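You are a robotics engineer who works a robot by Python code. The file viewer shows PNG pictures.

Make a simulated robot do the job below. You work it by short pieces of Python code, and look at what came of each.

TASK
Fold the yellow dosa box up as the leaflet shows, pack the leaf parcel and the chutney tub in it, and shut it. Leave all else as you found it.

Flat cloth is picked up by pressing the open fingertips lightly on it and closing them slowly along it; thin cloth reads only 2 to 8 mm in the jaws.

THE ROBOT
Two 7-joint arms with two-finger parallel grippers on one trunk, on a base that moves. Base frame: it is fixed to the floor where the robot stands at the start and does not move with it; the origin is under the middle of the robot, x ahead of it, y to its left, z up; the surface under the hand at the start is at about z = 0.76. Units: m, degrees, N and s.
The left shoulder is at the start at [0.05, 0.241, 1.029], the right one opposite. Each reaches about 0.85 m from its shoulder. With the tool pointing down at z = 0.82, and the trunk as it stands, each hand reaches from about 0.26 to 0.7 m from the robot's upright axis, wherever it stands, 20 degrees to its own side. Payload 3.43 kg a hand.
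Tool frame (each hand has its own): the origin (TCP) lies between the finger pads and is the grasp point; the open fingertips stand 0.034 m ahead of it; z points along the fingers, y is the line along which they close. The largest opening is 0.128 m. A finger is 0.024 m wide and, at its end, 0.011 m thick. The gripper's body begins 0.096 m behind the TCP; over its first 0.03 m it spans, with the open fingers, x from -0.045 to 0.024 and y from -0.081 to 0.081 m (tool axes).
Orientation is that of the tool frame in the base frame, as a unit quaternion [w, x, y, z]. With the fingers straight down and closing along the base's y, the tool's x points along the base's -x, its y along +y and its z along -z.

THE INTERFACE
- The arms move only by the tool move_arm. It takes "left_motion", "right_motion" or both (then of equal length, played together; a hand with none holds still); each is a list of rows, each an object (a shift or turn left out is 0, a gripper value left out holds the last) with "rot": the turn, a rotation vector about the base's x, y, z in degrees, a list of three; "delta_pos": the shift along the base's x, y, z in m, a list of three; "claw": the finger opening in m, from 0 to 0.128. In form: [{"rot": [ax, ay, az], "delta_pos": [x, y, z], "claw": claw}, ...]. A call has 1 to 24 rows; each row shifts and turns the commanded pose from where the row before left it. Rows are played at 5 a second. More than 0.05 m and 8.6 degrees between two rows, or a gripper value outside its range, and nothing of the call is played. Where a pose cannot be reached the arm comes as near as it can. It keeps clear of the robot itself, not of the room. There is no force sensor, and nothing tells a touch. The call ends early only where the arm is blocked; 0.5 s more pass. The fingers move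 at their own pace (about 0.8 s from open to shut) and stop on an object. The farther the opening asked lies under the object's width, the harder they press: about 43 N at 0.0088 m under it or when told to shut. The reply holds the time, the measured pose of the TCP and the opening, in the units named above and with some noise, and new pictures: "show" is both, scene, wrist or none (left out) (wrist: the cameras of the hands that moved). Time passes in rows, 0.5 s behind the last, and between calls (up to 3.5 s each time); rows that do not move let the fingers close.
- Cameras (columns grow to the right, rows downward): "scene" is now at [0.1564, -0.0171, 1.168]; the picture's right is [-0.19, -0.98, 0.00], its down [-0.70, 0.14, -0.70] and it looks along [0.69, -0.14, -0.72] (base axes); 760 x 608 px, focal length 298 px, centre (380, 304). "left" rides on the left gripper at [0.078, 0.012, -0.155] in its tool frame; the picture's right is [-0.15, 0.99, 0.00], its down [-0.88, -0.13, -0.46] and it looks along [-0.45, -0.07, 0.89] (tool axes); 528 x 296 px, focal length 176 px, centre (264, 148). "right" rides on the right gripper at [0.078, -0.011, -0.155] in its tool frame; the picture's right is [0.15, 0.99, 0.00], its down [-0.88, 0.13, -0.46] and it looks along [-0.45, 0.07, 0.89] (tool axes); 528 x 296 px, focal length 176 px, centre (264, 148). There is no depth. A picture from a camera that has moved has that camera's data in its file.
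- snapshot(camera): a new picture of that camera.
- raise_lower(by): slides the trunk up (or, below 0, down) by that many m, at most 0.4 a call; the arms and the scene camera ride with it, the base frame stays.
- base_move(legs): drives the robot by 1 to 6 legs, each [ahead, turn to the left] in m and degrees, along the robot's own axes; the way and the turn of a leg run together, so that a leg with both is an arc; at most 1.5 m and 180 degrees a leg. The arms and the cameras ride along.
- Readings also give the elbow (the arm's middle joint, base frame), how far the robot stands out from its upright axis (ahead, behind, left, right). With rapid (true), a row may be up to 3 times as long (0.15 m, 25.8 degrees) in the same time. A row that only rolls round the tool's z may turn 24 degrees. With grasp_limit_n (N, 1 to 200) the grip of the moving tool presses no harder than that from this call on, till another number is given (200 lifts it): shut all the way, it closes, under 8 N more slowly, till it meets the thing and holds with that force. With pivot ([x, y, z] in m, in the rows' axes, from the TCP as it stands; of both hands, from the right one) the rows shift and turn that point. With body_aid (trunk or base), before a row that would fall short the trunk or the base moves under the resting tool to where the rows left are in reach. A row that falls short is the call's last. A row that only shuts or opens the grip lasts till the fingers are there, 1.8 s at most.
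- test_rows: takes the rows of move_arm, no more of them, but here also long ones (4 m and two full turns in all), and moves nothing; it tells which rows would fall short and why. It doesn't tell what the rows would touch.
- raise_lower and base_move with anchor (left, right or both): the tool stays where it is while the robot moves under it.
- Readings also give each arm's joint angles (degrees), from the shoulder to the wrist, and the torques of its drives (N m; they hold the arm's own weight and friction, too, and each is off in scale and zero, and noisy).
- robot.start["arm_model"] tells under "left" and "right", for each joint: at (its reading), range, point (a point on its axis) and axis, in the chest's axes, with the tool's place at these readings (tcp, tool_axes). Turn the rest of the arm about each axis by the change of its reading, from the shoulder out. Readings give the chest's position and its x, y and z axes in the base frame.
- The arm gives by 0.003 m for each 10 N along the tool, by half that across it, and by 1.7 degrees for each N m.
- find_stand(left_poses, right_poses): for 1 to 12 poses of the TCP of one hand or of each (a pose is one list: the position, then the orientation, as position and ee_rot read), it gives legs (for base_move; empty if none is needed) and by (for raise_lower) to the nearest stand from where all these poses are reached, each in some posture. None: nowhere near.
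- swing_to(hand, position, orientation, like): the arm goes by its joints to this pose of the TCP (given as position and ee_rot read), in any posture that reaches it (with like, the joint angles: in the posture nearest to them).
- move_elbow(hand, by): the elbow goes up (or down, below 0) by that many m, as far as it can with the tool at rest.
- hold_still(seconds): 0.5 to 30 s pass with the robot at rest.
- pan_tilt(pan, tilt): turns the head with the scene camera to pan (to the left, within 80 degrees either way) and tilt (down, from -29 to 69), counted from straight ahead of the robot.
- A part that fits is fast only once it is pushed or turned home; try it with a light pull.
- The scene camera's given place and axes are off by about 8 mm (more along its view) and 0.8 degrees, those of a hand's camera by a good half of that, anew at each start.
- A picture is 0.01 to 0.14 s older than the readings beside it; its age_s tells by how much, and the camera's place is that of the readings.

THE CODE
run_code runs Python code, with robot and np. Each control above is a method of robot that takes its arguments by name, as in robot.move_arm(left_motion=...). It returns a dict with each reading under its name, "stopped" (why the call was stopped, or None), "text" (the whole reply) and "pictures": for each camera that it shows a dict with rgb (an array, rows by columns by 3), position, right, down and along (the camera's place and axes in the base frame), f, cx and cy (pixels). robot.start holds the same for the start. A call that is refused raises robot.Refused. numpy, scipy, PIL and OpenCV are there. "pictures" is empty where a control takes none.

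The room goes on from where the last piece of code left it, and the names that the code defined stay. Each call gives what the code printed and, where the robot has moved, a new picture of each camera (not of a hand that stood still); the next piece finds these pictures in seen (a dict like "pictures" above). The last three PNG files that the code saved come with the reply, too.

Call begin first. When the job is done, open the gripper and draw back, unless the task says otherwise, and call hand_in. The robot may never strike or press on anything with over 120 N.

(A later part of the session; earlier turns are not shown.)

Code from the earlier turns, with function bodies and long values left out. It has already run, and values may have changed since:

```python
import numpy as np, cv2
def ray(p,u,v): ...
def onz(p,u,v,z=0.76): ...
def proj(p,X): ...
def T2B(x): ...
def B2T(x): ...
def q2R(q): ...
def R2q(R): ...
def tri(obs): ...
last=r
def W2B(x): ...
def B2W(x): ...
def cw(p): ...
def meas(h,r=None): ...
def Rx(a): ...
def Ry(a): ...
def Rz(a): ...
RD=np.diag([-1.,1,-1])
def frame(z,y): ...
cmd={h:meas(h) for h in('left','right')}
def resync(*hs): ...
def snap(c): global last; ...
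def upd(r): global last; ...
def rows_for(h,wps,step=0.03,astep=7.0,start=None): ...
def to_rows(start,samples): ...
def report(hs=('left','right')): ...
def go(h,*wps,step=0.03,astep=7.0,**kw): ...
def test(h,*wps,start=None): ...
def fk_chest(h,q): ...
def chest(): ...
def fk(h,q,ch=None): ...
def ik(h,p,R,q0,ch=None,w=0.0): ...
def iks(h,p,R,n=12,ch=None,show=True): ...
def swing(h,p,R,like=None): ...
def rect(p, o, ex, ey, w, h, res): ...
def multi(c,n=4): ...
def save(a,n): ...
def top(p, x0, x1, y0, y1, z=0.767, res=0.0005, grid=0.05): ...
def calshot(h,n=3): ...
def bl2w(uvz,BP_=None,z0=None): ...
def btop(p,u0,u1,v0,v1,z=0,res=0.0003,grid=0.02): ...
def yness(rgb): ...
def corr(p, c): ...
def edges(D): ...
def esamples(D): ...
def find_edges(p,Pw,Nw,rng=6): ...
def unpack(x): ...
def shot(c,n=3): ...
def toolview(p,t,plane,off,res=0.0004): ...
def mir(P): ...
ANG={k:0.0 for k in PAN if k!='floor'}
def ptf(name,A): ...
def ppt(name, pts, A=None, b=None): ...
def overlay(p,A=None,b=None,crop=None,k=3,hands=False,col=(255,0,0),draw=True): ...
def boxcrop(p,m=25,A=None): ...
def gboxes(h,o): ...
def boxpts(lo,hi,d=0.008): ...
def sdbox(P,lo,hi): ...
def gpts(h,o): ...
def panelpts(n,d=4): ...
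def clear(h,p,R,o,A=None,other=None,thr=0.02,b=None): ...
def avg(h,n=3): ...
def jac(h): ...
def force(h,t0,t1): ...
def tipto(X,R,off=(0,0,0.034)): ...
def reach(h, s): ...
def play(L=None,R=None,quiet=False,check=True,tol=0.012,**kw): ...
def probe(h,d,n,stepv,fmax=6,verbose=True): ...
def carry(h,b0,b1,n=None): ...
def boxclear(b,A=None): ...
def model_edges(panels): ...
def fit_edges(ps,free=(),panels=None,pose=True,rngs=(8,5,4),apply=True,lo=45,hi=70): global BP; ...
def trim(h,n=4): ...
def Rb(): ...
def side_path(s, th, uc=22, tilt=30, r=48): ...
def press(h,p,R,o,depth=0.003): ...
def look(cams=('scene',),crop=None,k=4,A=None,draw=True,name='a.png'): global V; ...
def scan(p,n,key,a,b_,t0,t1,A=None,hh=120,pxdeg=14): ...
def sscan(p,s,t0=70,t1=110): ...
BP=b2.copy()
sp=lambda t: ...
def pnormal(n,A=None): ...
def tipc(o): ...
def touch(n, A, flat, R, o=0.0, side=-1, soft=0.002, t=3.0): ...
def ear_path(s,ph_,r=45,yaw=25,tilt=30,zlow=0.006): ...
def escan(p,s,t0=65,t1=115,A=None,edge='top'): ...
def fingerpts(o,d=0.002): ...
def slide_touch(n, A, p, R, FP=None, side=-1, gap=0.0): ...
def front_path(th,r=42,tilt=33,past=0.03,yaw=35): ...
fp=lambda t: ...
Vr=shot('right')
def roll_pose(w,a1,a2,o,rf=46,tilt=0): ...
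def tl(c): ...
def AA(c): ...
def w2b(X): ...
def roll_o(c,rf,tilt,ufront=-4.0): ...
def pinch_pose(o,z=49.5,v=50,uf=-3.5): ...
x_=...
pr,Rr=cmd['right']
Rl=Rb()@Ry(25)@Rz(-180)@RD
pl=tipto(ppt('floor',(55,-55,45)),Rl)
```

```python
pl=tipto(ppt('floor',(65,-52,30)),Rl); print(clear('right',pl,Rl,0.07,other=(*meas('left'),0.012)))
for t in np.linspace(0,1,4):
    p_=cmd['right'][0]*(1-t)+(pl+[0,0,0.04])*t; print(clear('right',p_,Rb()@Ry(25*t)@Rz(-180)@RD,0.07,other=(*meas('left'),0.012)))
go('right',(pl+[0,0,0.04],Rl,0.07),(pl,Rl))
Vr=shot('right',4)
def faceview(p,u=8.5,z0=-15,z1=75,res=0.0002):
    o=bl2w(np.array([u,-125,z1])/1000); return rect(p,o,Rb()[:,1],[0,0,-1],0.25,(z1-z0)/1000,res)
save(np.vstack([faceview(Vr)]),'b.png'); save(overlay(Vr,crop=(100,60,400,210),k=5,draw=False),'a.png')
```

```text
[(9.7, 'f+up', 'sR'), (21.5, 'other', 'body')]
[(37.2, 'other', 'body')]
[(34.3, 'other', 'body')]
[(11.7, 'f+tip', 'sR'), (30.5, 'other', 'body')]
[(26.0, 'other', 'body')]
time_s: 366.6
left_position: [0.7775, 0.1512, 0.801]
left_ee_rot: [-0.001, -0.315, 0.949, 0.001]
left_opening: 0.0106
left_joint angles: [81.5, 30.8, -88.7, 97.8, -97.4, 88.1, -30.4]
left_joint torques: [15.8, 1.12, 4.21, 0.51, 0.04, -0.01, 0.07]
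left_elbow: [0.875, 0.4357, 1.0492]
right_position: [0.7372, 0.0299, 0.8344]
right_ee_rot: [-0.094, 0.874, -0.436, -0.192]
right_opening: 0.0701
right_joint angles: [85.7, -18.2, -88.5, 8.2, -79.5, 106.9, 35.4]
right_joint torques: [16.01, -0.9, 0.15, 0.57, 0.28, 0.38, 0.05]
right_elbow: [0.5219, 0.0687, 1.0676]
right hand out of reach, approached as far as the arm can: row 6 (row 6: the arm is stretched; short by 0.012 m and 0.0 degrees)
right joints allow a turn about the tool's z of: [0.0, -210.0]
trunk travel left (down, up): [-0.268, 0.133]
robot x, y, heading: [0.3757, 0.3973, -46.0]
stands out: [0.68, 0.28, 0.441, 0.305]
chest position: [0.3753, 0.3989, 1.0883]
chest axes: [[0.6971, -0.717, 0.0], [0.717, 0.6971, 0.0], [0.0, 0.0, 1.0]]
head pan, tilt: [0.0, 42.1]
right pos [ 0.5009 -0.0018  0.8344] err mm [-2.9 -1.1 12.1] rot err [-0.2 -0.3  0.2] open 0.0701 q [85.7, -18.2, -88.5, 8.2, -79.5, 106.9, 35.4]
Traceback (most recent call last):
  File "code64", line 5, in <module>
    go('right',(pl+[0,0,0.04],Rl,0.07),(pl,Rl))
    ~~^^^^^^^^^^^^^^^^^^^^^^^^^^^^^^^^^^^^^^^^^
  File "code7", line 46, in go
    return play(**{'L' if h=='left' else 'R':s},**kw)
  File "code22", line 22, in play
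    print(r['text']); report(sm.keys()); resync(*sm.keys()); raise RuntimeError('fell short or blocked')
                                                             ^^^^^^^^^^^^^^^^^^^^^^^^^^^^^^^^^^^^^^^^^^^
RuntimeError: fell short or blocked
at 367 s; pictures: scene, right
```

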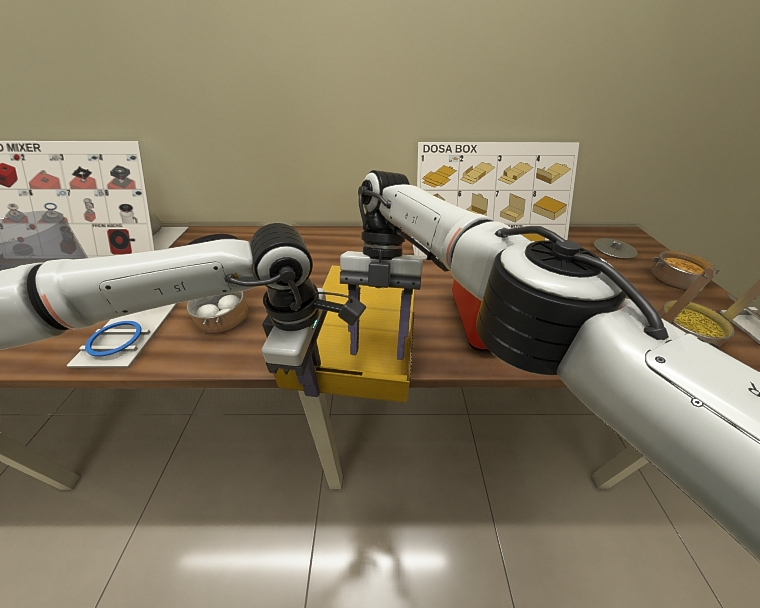

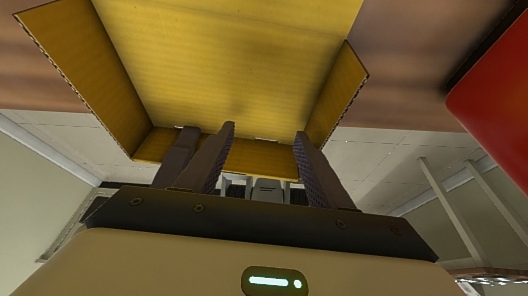

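```python
Vr=shot('right',5)
def faceview(p,u=8.5,z0=-15,z1=75,res=0.0002):
    o=bl2w(np.array([u,-125,z1])/1000); return rect(p,o,Rb()[:,1],[0,0,-1],0.25,(z1-z0)/1000,res)
save(faceview(Vr),'b.png'); save(overlay(Vr,crop=(120,100,330,200),k=8,draw=False),'a.png')
```

```text
at 367 s; pictures: b.png, a.png
```

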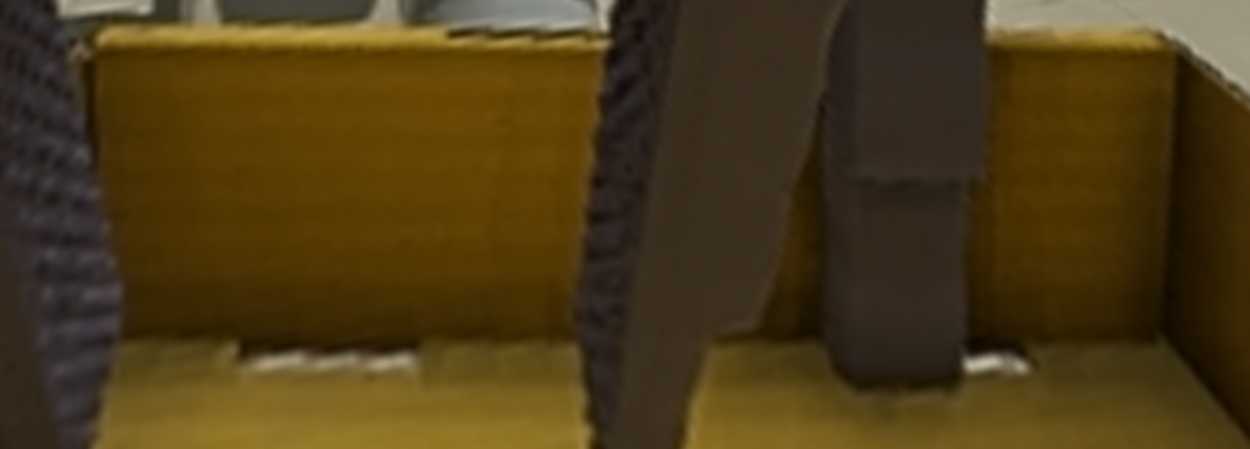

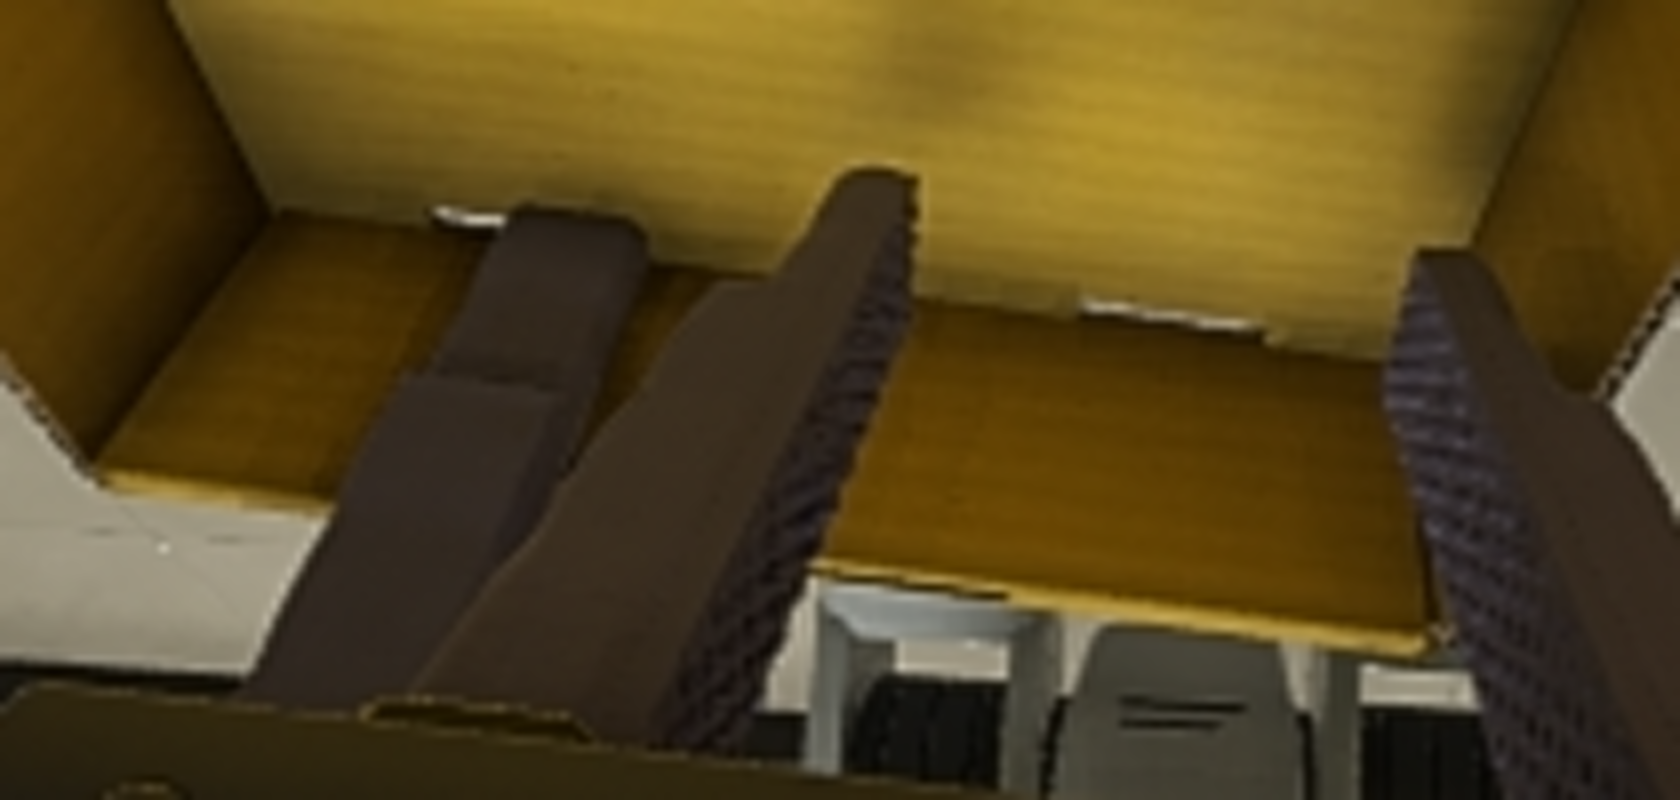

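```python
ims=[]
for oc in (0.0103,0.0135,0.0168):
    go('left',(None,None,oc),(None,None,oc),(None,None,oc),check=False)
    Vr=shot('right',3); ims.append(overlay(Vr,crop=(140,110,320,160),k=8,draw=False))
save(np.vstack(ims),'a.png')
Vl=shot('left',3); save(overlay(Vl,crop=(200,0,340,210),k=5,draw=False),'b.png')
```

```text
left pos [0.4419 0.1114 0.7997] err mm [ 0.6  0.9 -2.3] rot err [-0.2  0.1 -0.1] open 0.0114 q [81.5, 30.9, -88.7, 98.2, -97.6, 88.0, -30.1]
left pos [0.4426 0.111  0.8007] err mm [ 1.3  0.5 -1.3] rot err [-0.1  0.1 -0.1] open 0.0153 q [81.5, 30.9, -88.7, 98.3, -97.6, 88.0, -30.0]
left pos [0.4433 0.1109 0.801 ] err mm [ 2.   0.4 -1. ] rot err [-0.2  0.2 -0.1] open 0.0172 q [81.5, 30.8, -88.6, 98.0, -97.4, 88.1, -30.1]
at 371 s; pictures: scene, left, a.png, b.png
```

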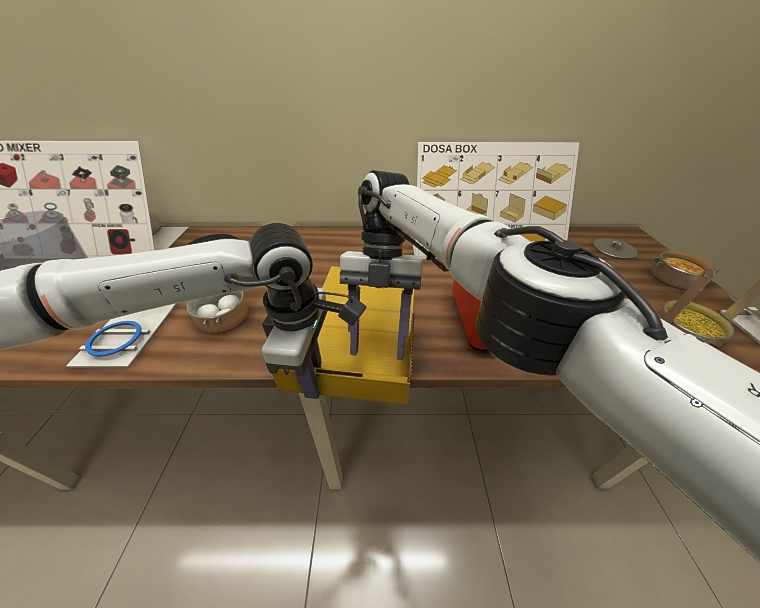

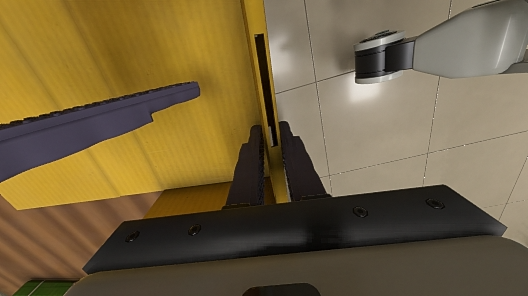

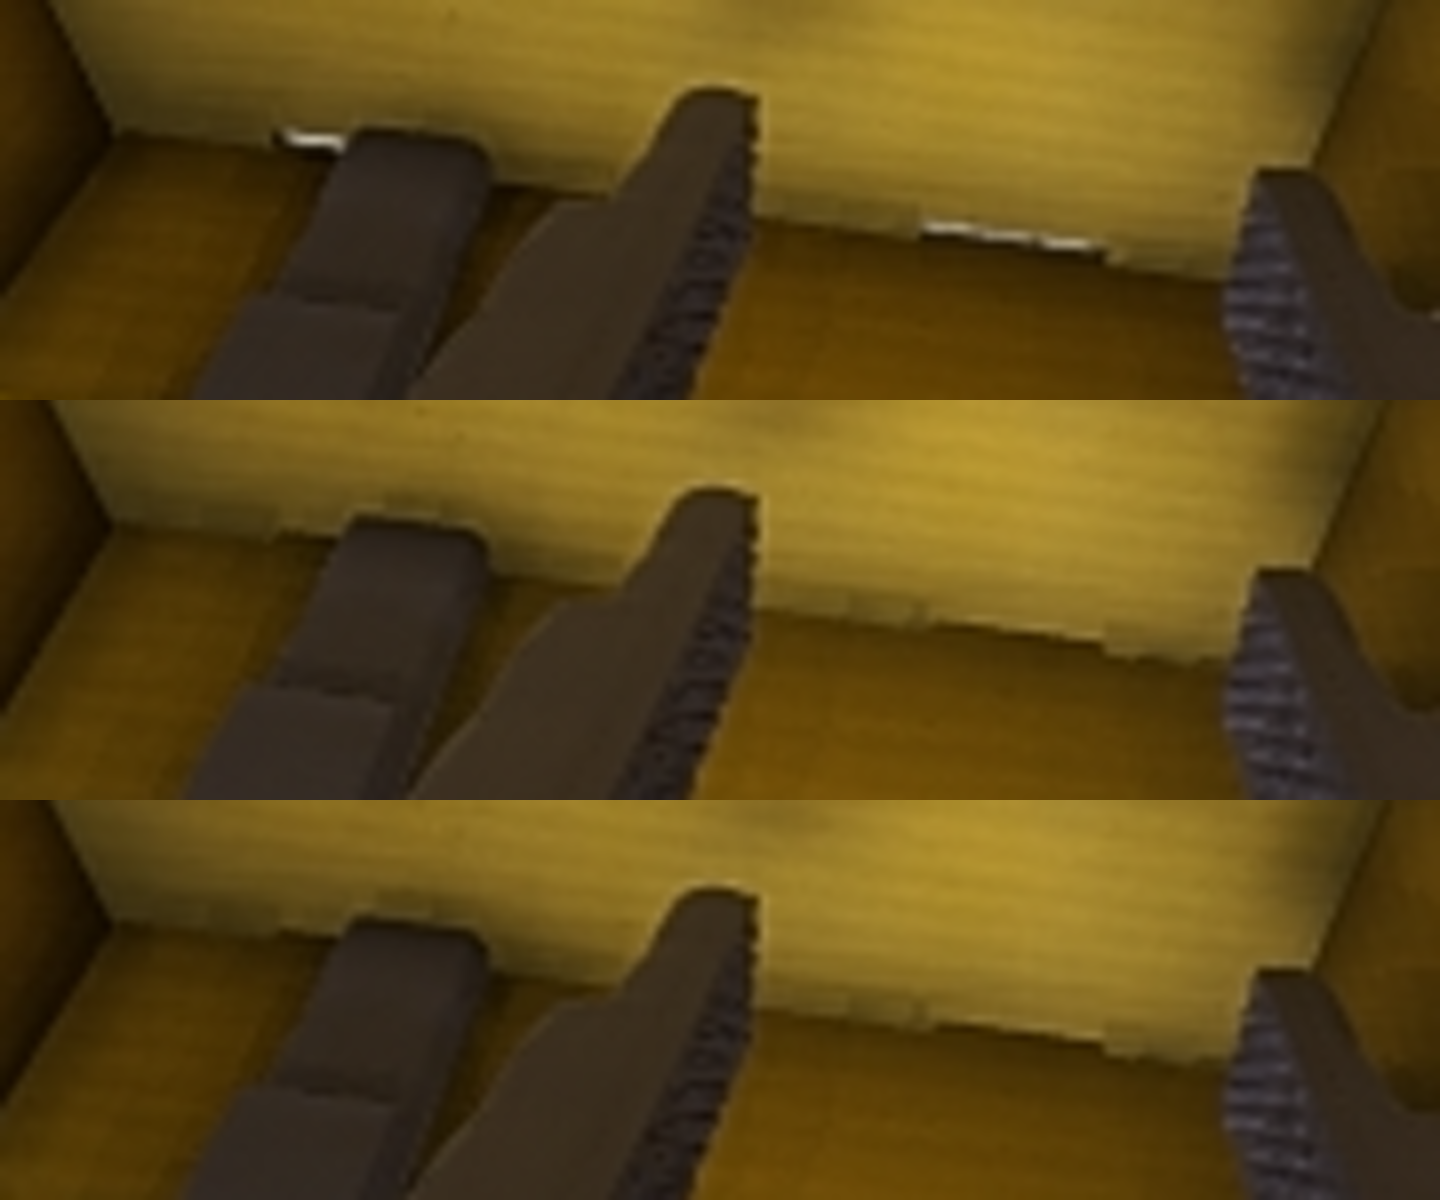

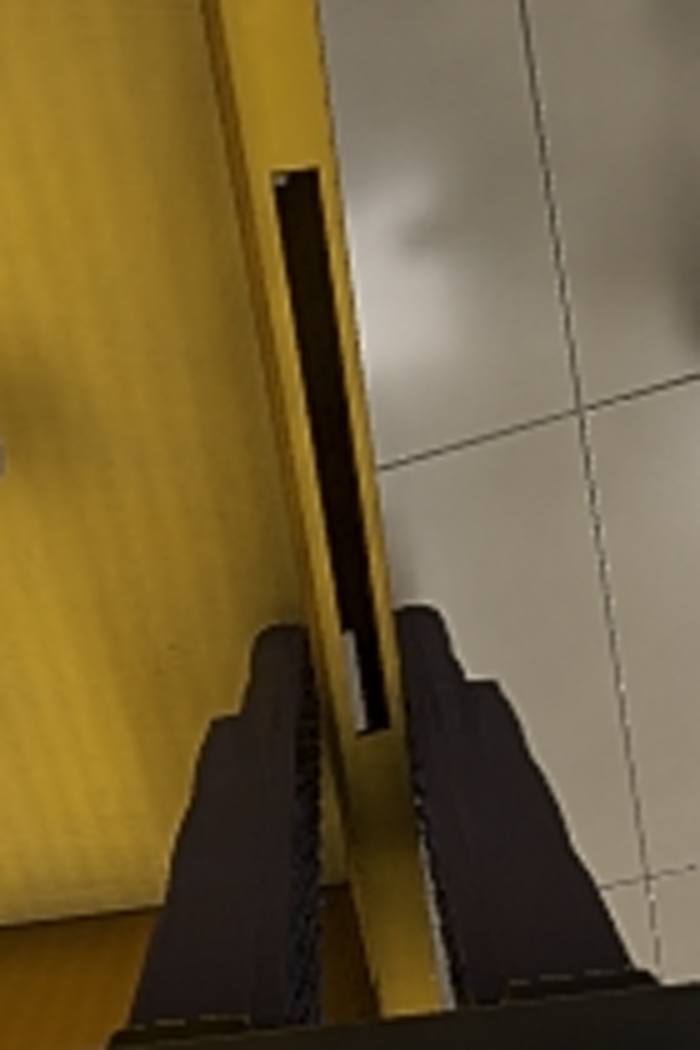

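```python
ims=[overlay(Vr,crop=(140,110,320,160),k=8,draw=False)]
for oc in (0.0202,0.0235):
    go('left',(None,None,oc),(None,None,oc),(None,None,oc),check=False)
    Vr=shot('right',3); ims.append(overlay(Vr,crop=(140,110,320,160),k=8,draw=False))
save(np.vstack(ims),'a.png')
Vl=shot('left',3); save(np.hstack([overlay(Vl,crop=(200,0,340,210),k=5,draw=False),overlay(Vl,crop=(200,0,340,210),k=5)]),'b.png')
```

```text
left pos [0.4431 0.111  0.8002] err mm [ 1.8  0.5 -1.8] rot err [-0.1  0.1 -0.1] open 0.0205 q [81.5, 30.9, -88.6, 98.1, -97.6, 88.0, -30.1]
left pos [0.4432 0.1109 0.8003] err mm [ 1.9  0.3 -1.7] rot err [-0.2 -0.1 -0.2] open 0.0237 q [81.5, 30.9, -88.6, 98.2, -97.6, 88.0, -30.0]
at 373 s; pictures: scene, left, a.png, b.png
```

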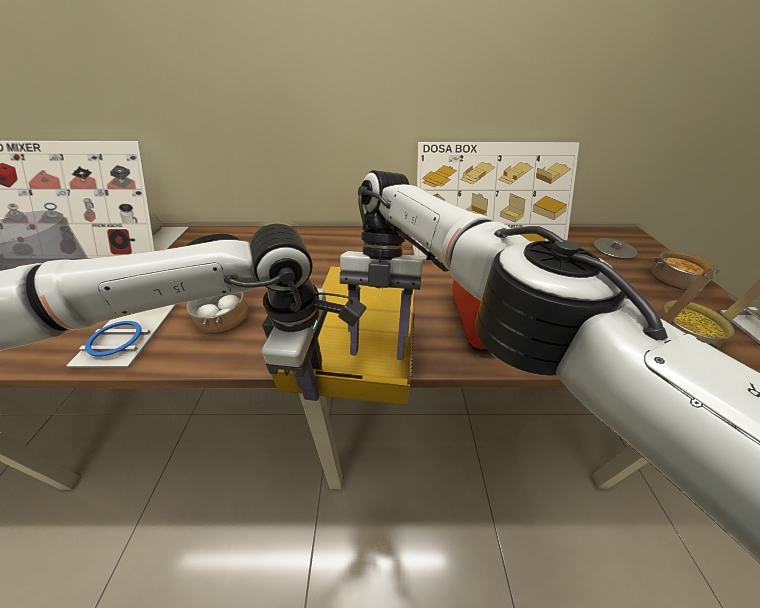

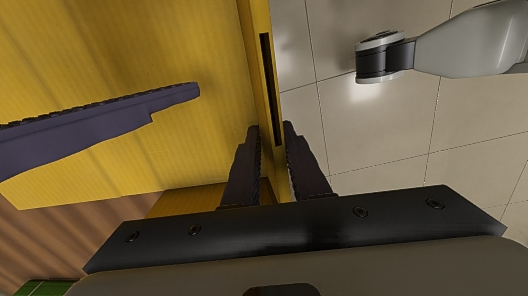

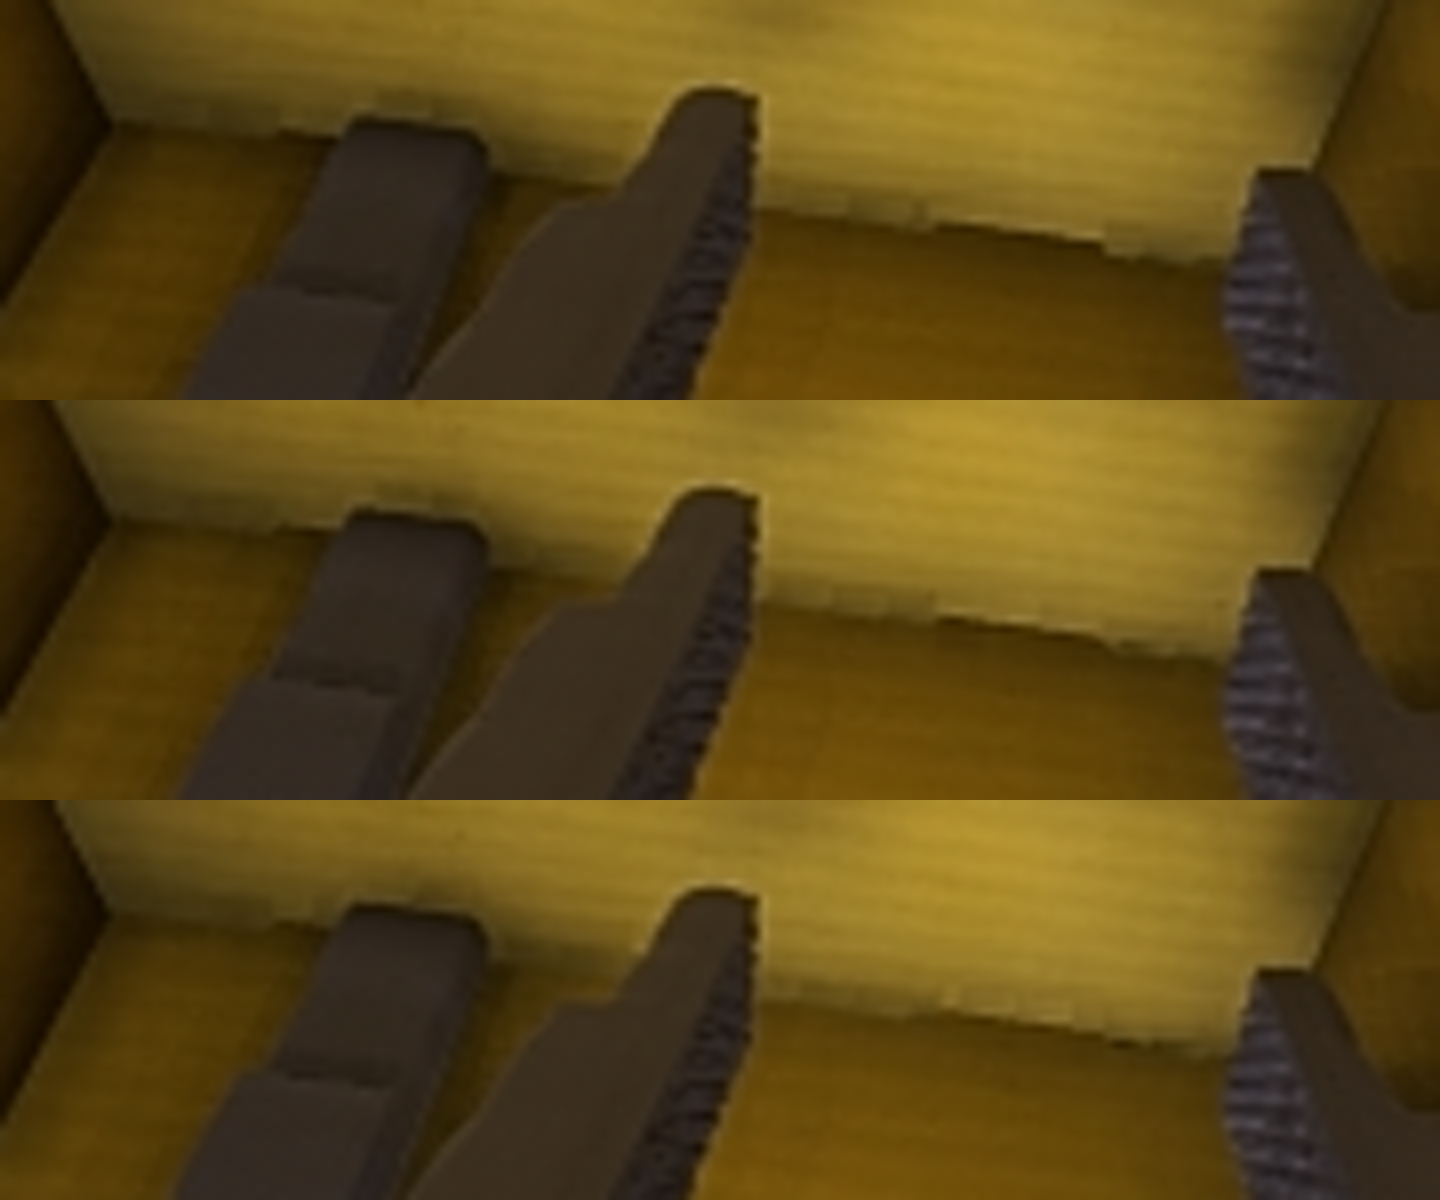

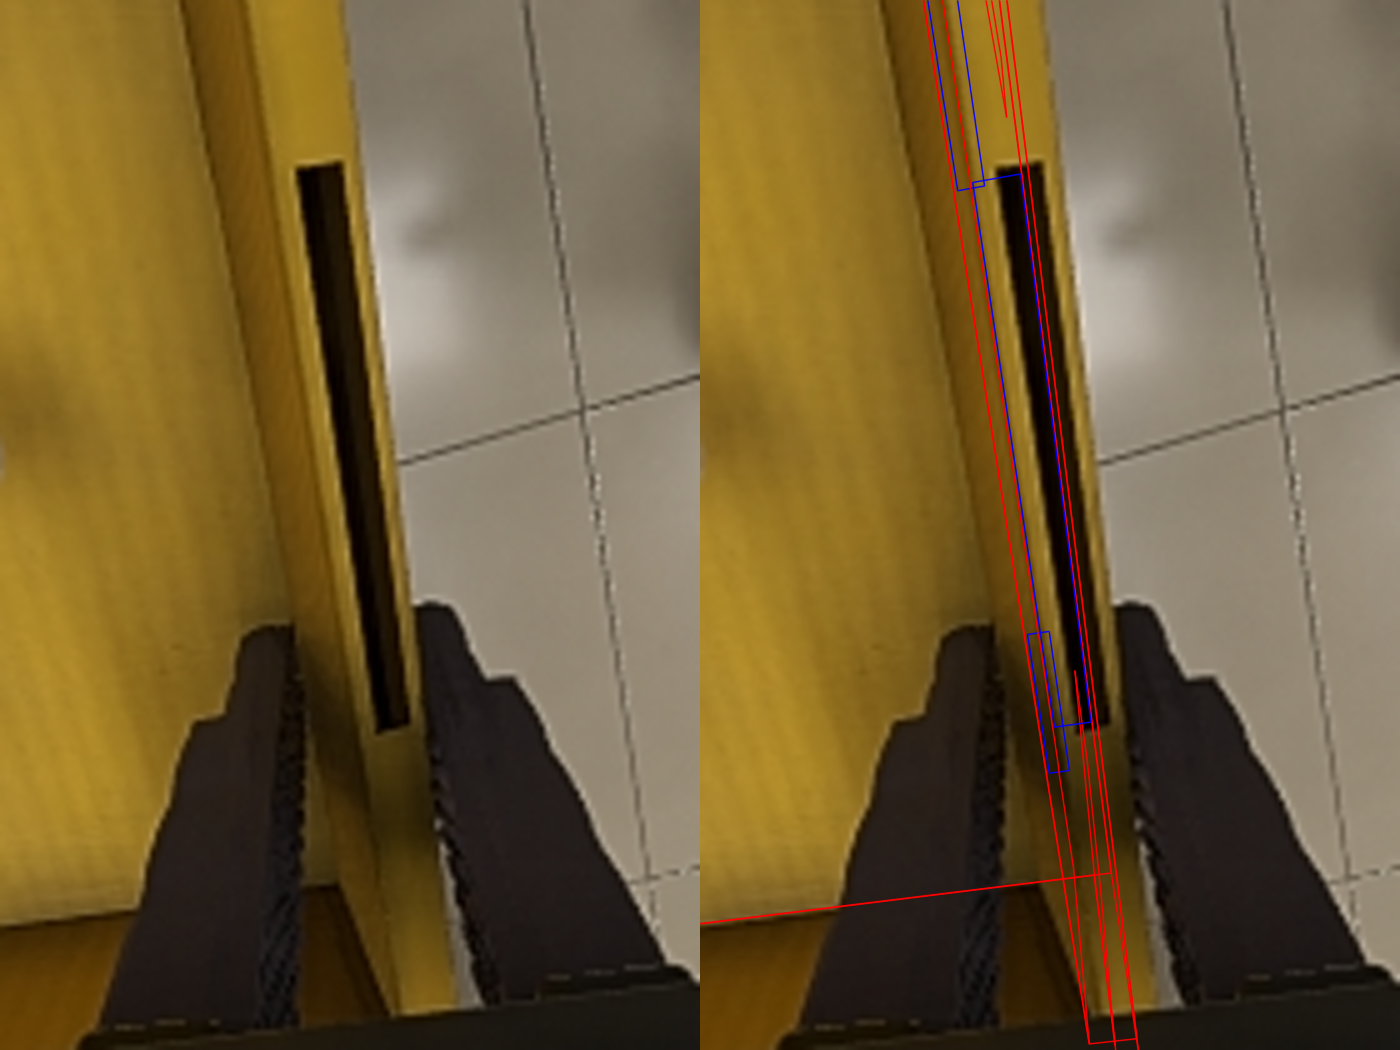

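```python
for oc in (0.0165,0.013,0.0098):
    go('left',(None,None,oc),(None,None,oc),(None,None,oc),(None,None,oc),check=False)
Vr=shot('right',3); save(overlay(Vr,crop=(140,110,320,160),k=8,draw=False),'b.png')
go('right',(cmd['right'][0]+[-0.01,0,0.09],None),([0.47,-0.12,0.98],Rb()@Rz(-180)@RD,0.0),quiet=True)
trim('left',3)
b2=np.array([0.487,0.055,-3.0]); play(L=carry('left',BP,b2,n=8)); BP=b2.copy()
S=shot('scene'); fit_edges([S,shot('right')],rngs=(6,4,3),panels=['back','lid','tongue'],hi=60)
look(('scene','left','right'))
```

```text
left pos [0.4423 0.1112 0.8006] err mm [ 1.   0.7 -1.4] rot err [-0.1  0.1  0. ] open 0.0176 q [81.5, 30.8, -88.6, 97.9, -97.4, 88.1, -30.2]
left pos [0.4424 0.1106 0.8007] err mm [ 1.1  0.1 -1.3] rot err [-0.2 -0.1 -0.1] open 0.0134 q [81.5, 31.0, -88.6, 98.5, -97.7, 88.0, -29.8]
left pos [0.4428 0.1106 0.8002] err mm [ 1.5  0.  -1.8] rot err [ 0.1 -0.2  0. ] open 0.0109 q [81.5, 30.7, -88.7, 98.2, -97.7, 88.1, -29.9]
trim left [-0.3 -0.5 -1.9] [ 0.05 -0.15  0.01]
left pos [0.4928 0.1061 0.7995] err mm [ 0.6  1.8 -0.6] rot err [0.1 0.2 0.1] open 0.0109 q [81.1, 25.1, -88.5, 83.8, -97.8, 87.0, -33.9]
fit [ 0.4922  0.0539 -2.5181] {} n 53 med 0.1
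at 383 s; pictures: scene, right, left, b.png, a.png
```

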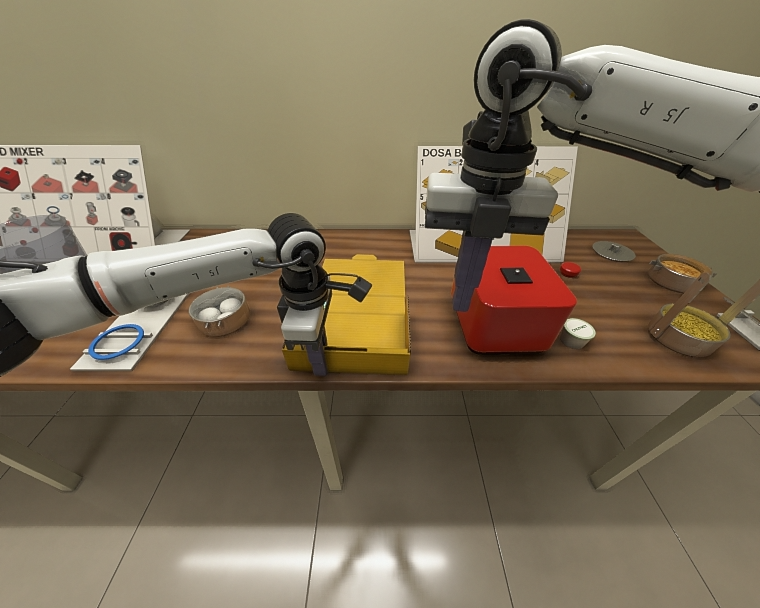

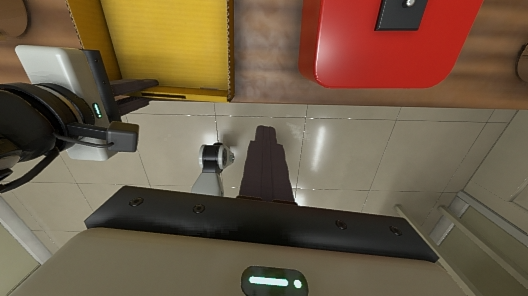

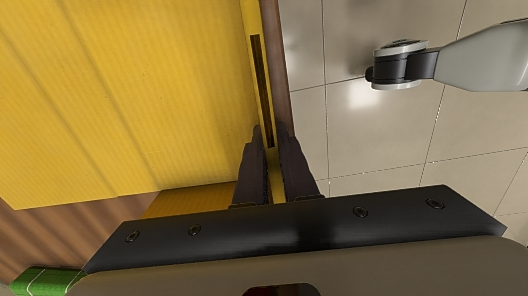

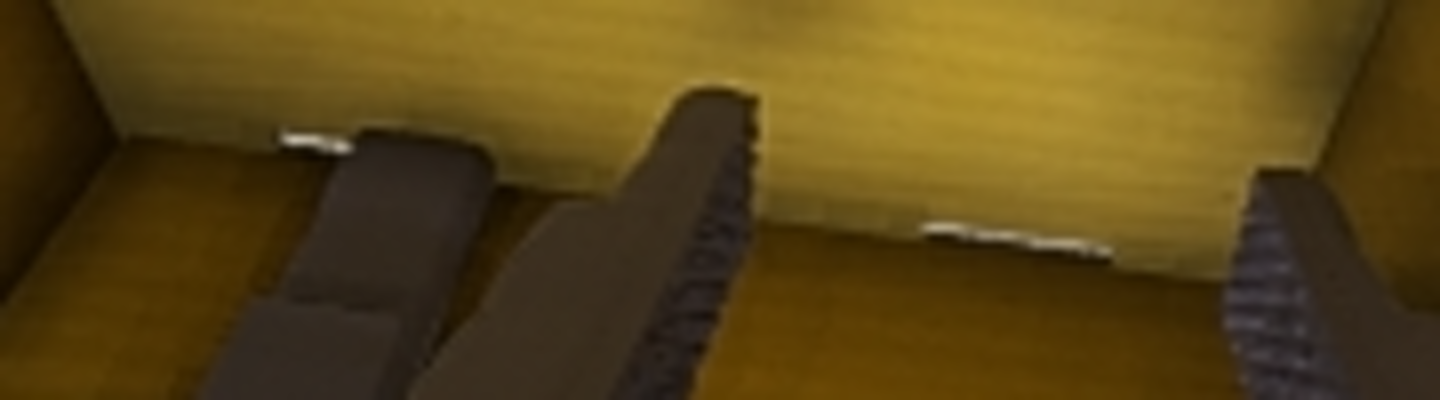

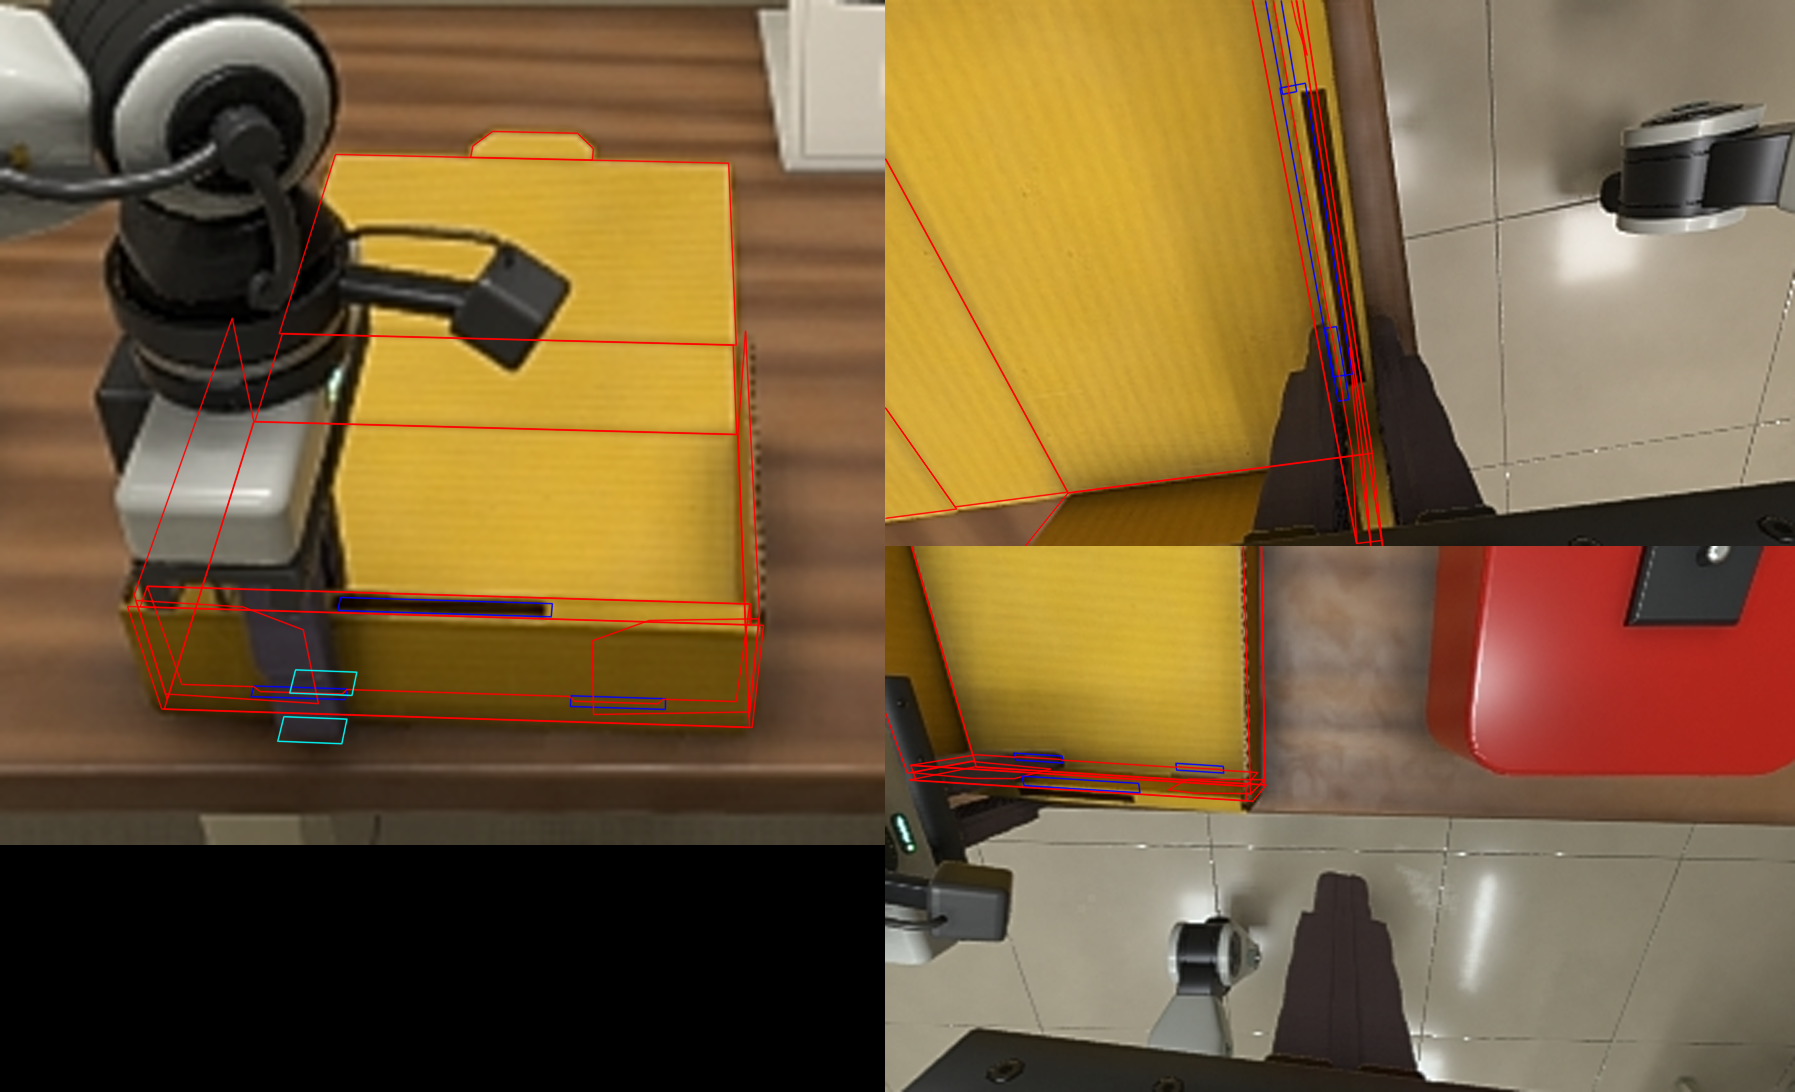

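```python
BP=np.array([0.4882,0.0555,-3.0])
for oc in (0.0148,0.0116):
    go('left',(None,None,oc),(None,None,oc),(None,None,oc),(None,None,oc),check=False)
Rs=Rb()@Rx(30)@Rz(-180)@RD
def lowtip(X,R,o=0.0):
    Cn=tipc(o)@R.T; zmin=Cn[:,2].min(); m=Cn[:,2]<zmin+0.001; return np.asarray(X)-np.r_[Cn[m,:2].mean(0),zmin]
ps=lowtip(bl2w(np.array([15,-62,62.5])/1000),Rs)
print(Rs[:,2],ps,clear('right',ps,Rs,0.0,other=(*meas('left'),0.012),thr=0.03))
go('right',(ps+[0,-0.03,0.08],Rs),(ps+[0,0,0.012],Rs)); trim('right',4)
look(('scene','left','right'))
```

```text
left pos [0.4928 0.1063 0.7995] err mm [ 0.6  2.  -0.6] rot err [0.1 0.2 0.1] open 0.015 q [81.1, 25.1, -88.5, 83.8, -97.8, 87.0, -33.9]
left pos [0.4931 0.1059 0.7998] err mm [ 0.9  1.6 -0.3] rot err [0.1 0.5 0.2] open 0.0207 q [81.1, 24.9, -88.4, 83.3, -97.6, 87.2, -34.2]
[ 0.0262  0.4993 -0.866 ] [ 0.4994 -0.0173  0.8574] [(0.0, 'f+tip', 'spine'), (0.1, 'f+tip', 'flap'), (5.5, 'f+tip', 'front'), (5.9, 'other', 'cam'), (6.7, 'f+tip', 'eR'), (29.1, 'body', 'red')]
right pos [ 0.499  -0.0161  0.8693] err mm [-0.4  1.1 -0.1] rot err [-0.2  0.2  0.3] open 0.0 q [80.4, 28.1, -80.8, 85.8, -82.8, 68.6, 56.8]
trim right [-0.5  0.3 -0.2] [-0.15  0.07  0.21]
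at 389 s; pictures: scene, right, a.png
```

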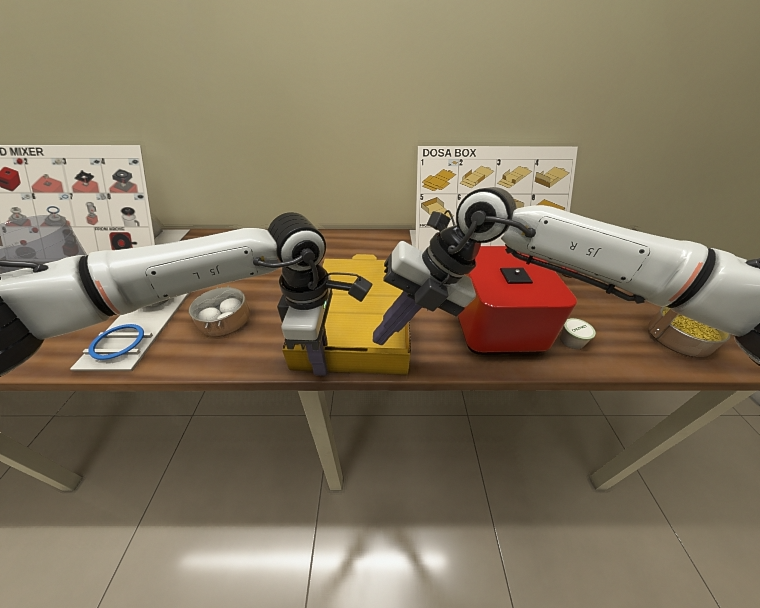

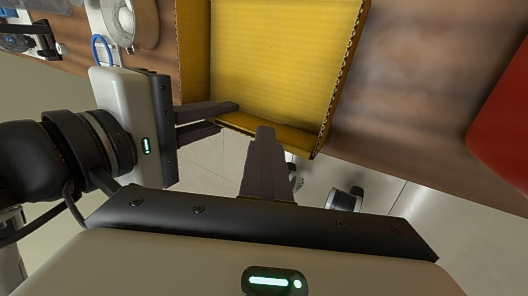

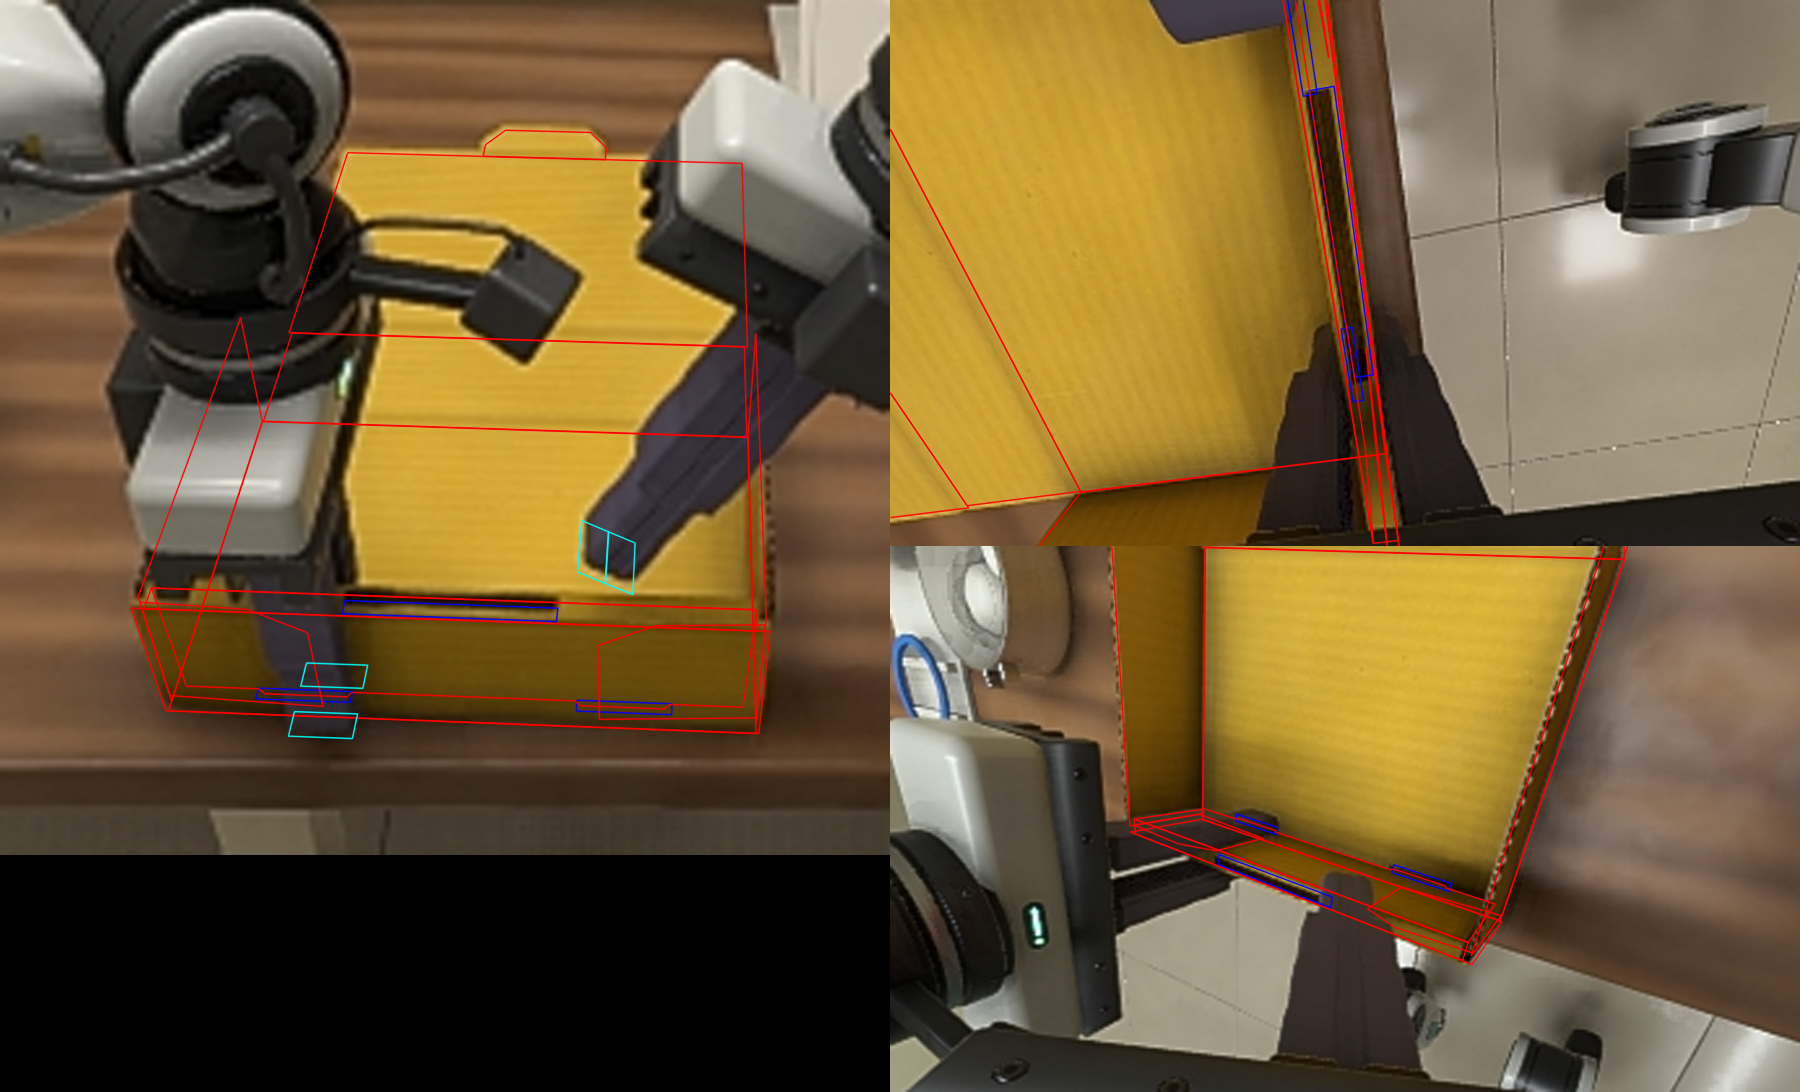

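```python
print(last['left_opening'])
def probe2(h,d,n,stepv,fmax=15,k=3):
    d=np.asarray(d,float); t0,p0_=avg(h,k)
    for i in range(n):
        go(h,(cmd[h][0]+d*stepv,None),quiet=True,check=False,tol=0.025); t1,p1=avg(h,k); F=force(h,t0,t1)
        print('cmd z %.4f meas z %.4f'%(cmd[h][0][2],p1[2]),'F',F.round(1),'Lopen',last['left_opening'],'Lz %.4f'%meas('left')[0][2])
        if F@d>fmax: break
    return t0
go('right',(ps+[0,0,0.008],Rs),quiet=True,check=False)
tS=probe2('right',[0,0,-1],14,0.0013,fmax=14)
look(('scene','left','right'))
```

```text
0.0118
cmd z 0.8641 meas z 0.8633 F [-0.  -0.2  0. ] Lopen 0.0118 Lz 0.7999
cmd z 0.8628 meas z 0.8631 F [-0.2 -0.6  0.2] Lopen 0.0118 Lz 0.7999
cmd z 0.8615 meas z 0.8600 F [-0.1  0.   0. ] Lopen 0.0118 Lz 0.7999
cmd z 0.8602 meas z 0.8603 F [-0.   0.1 -0. ] Lopen 0.0118 Lz 0.7999
cmd z 0.8589 meas z 0.8592 F [-0.2 -0.5 -2.1] Lopen 0.0118 Lz 0.7997
cmd z 0.8576 meas z 0.8588 F [ 0.4  1.9 -4. ] Lopen 0.0118 Lz 0.7997
cmd z 0.8563 meas z 0.8586 F [ 0.6  2.1 -5.8] Lopen 0.0118 Lz 0.7997
cmd z 0.8550 meas z 0.8585 F [ 2.1  2.6 -6.3] Lopen 0.0118 Lz 0.7997
cmd z 0.8537 meas z 0.8582 F [ 1.1  2.7 -8.9] Lopen 0.0118 Lz 0.7997
cmd z 0.8524 meas z 0.8575 F [  1.3   1.6 -12. ] Lopen 0.0118 Lz 0.7997
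cmd z 0.8511 meas z 0.8575 F [  0.7   1.8 -13.6] Lopen 0.0118 Lz 0.7998
cmd z 0.8498 meas z 0.8571 F [  1.8   2.6 -15.1] Lopen 0.0118 Lz 0.7999
at 415 s; pictures: scene, right, a.png
```

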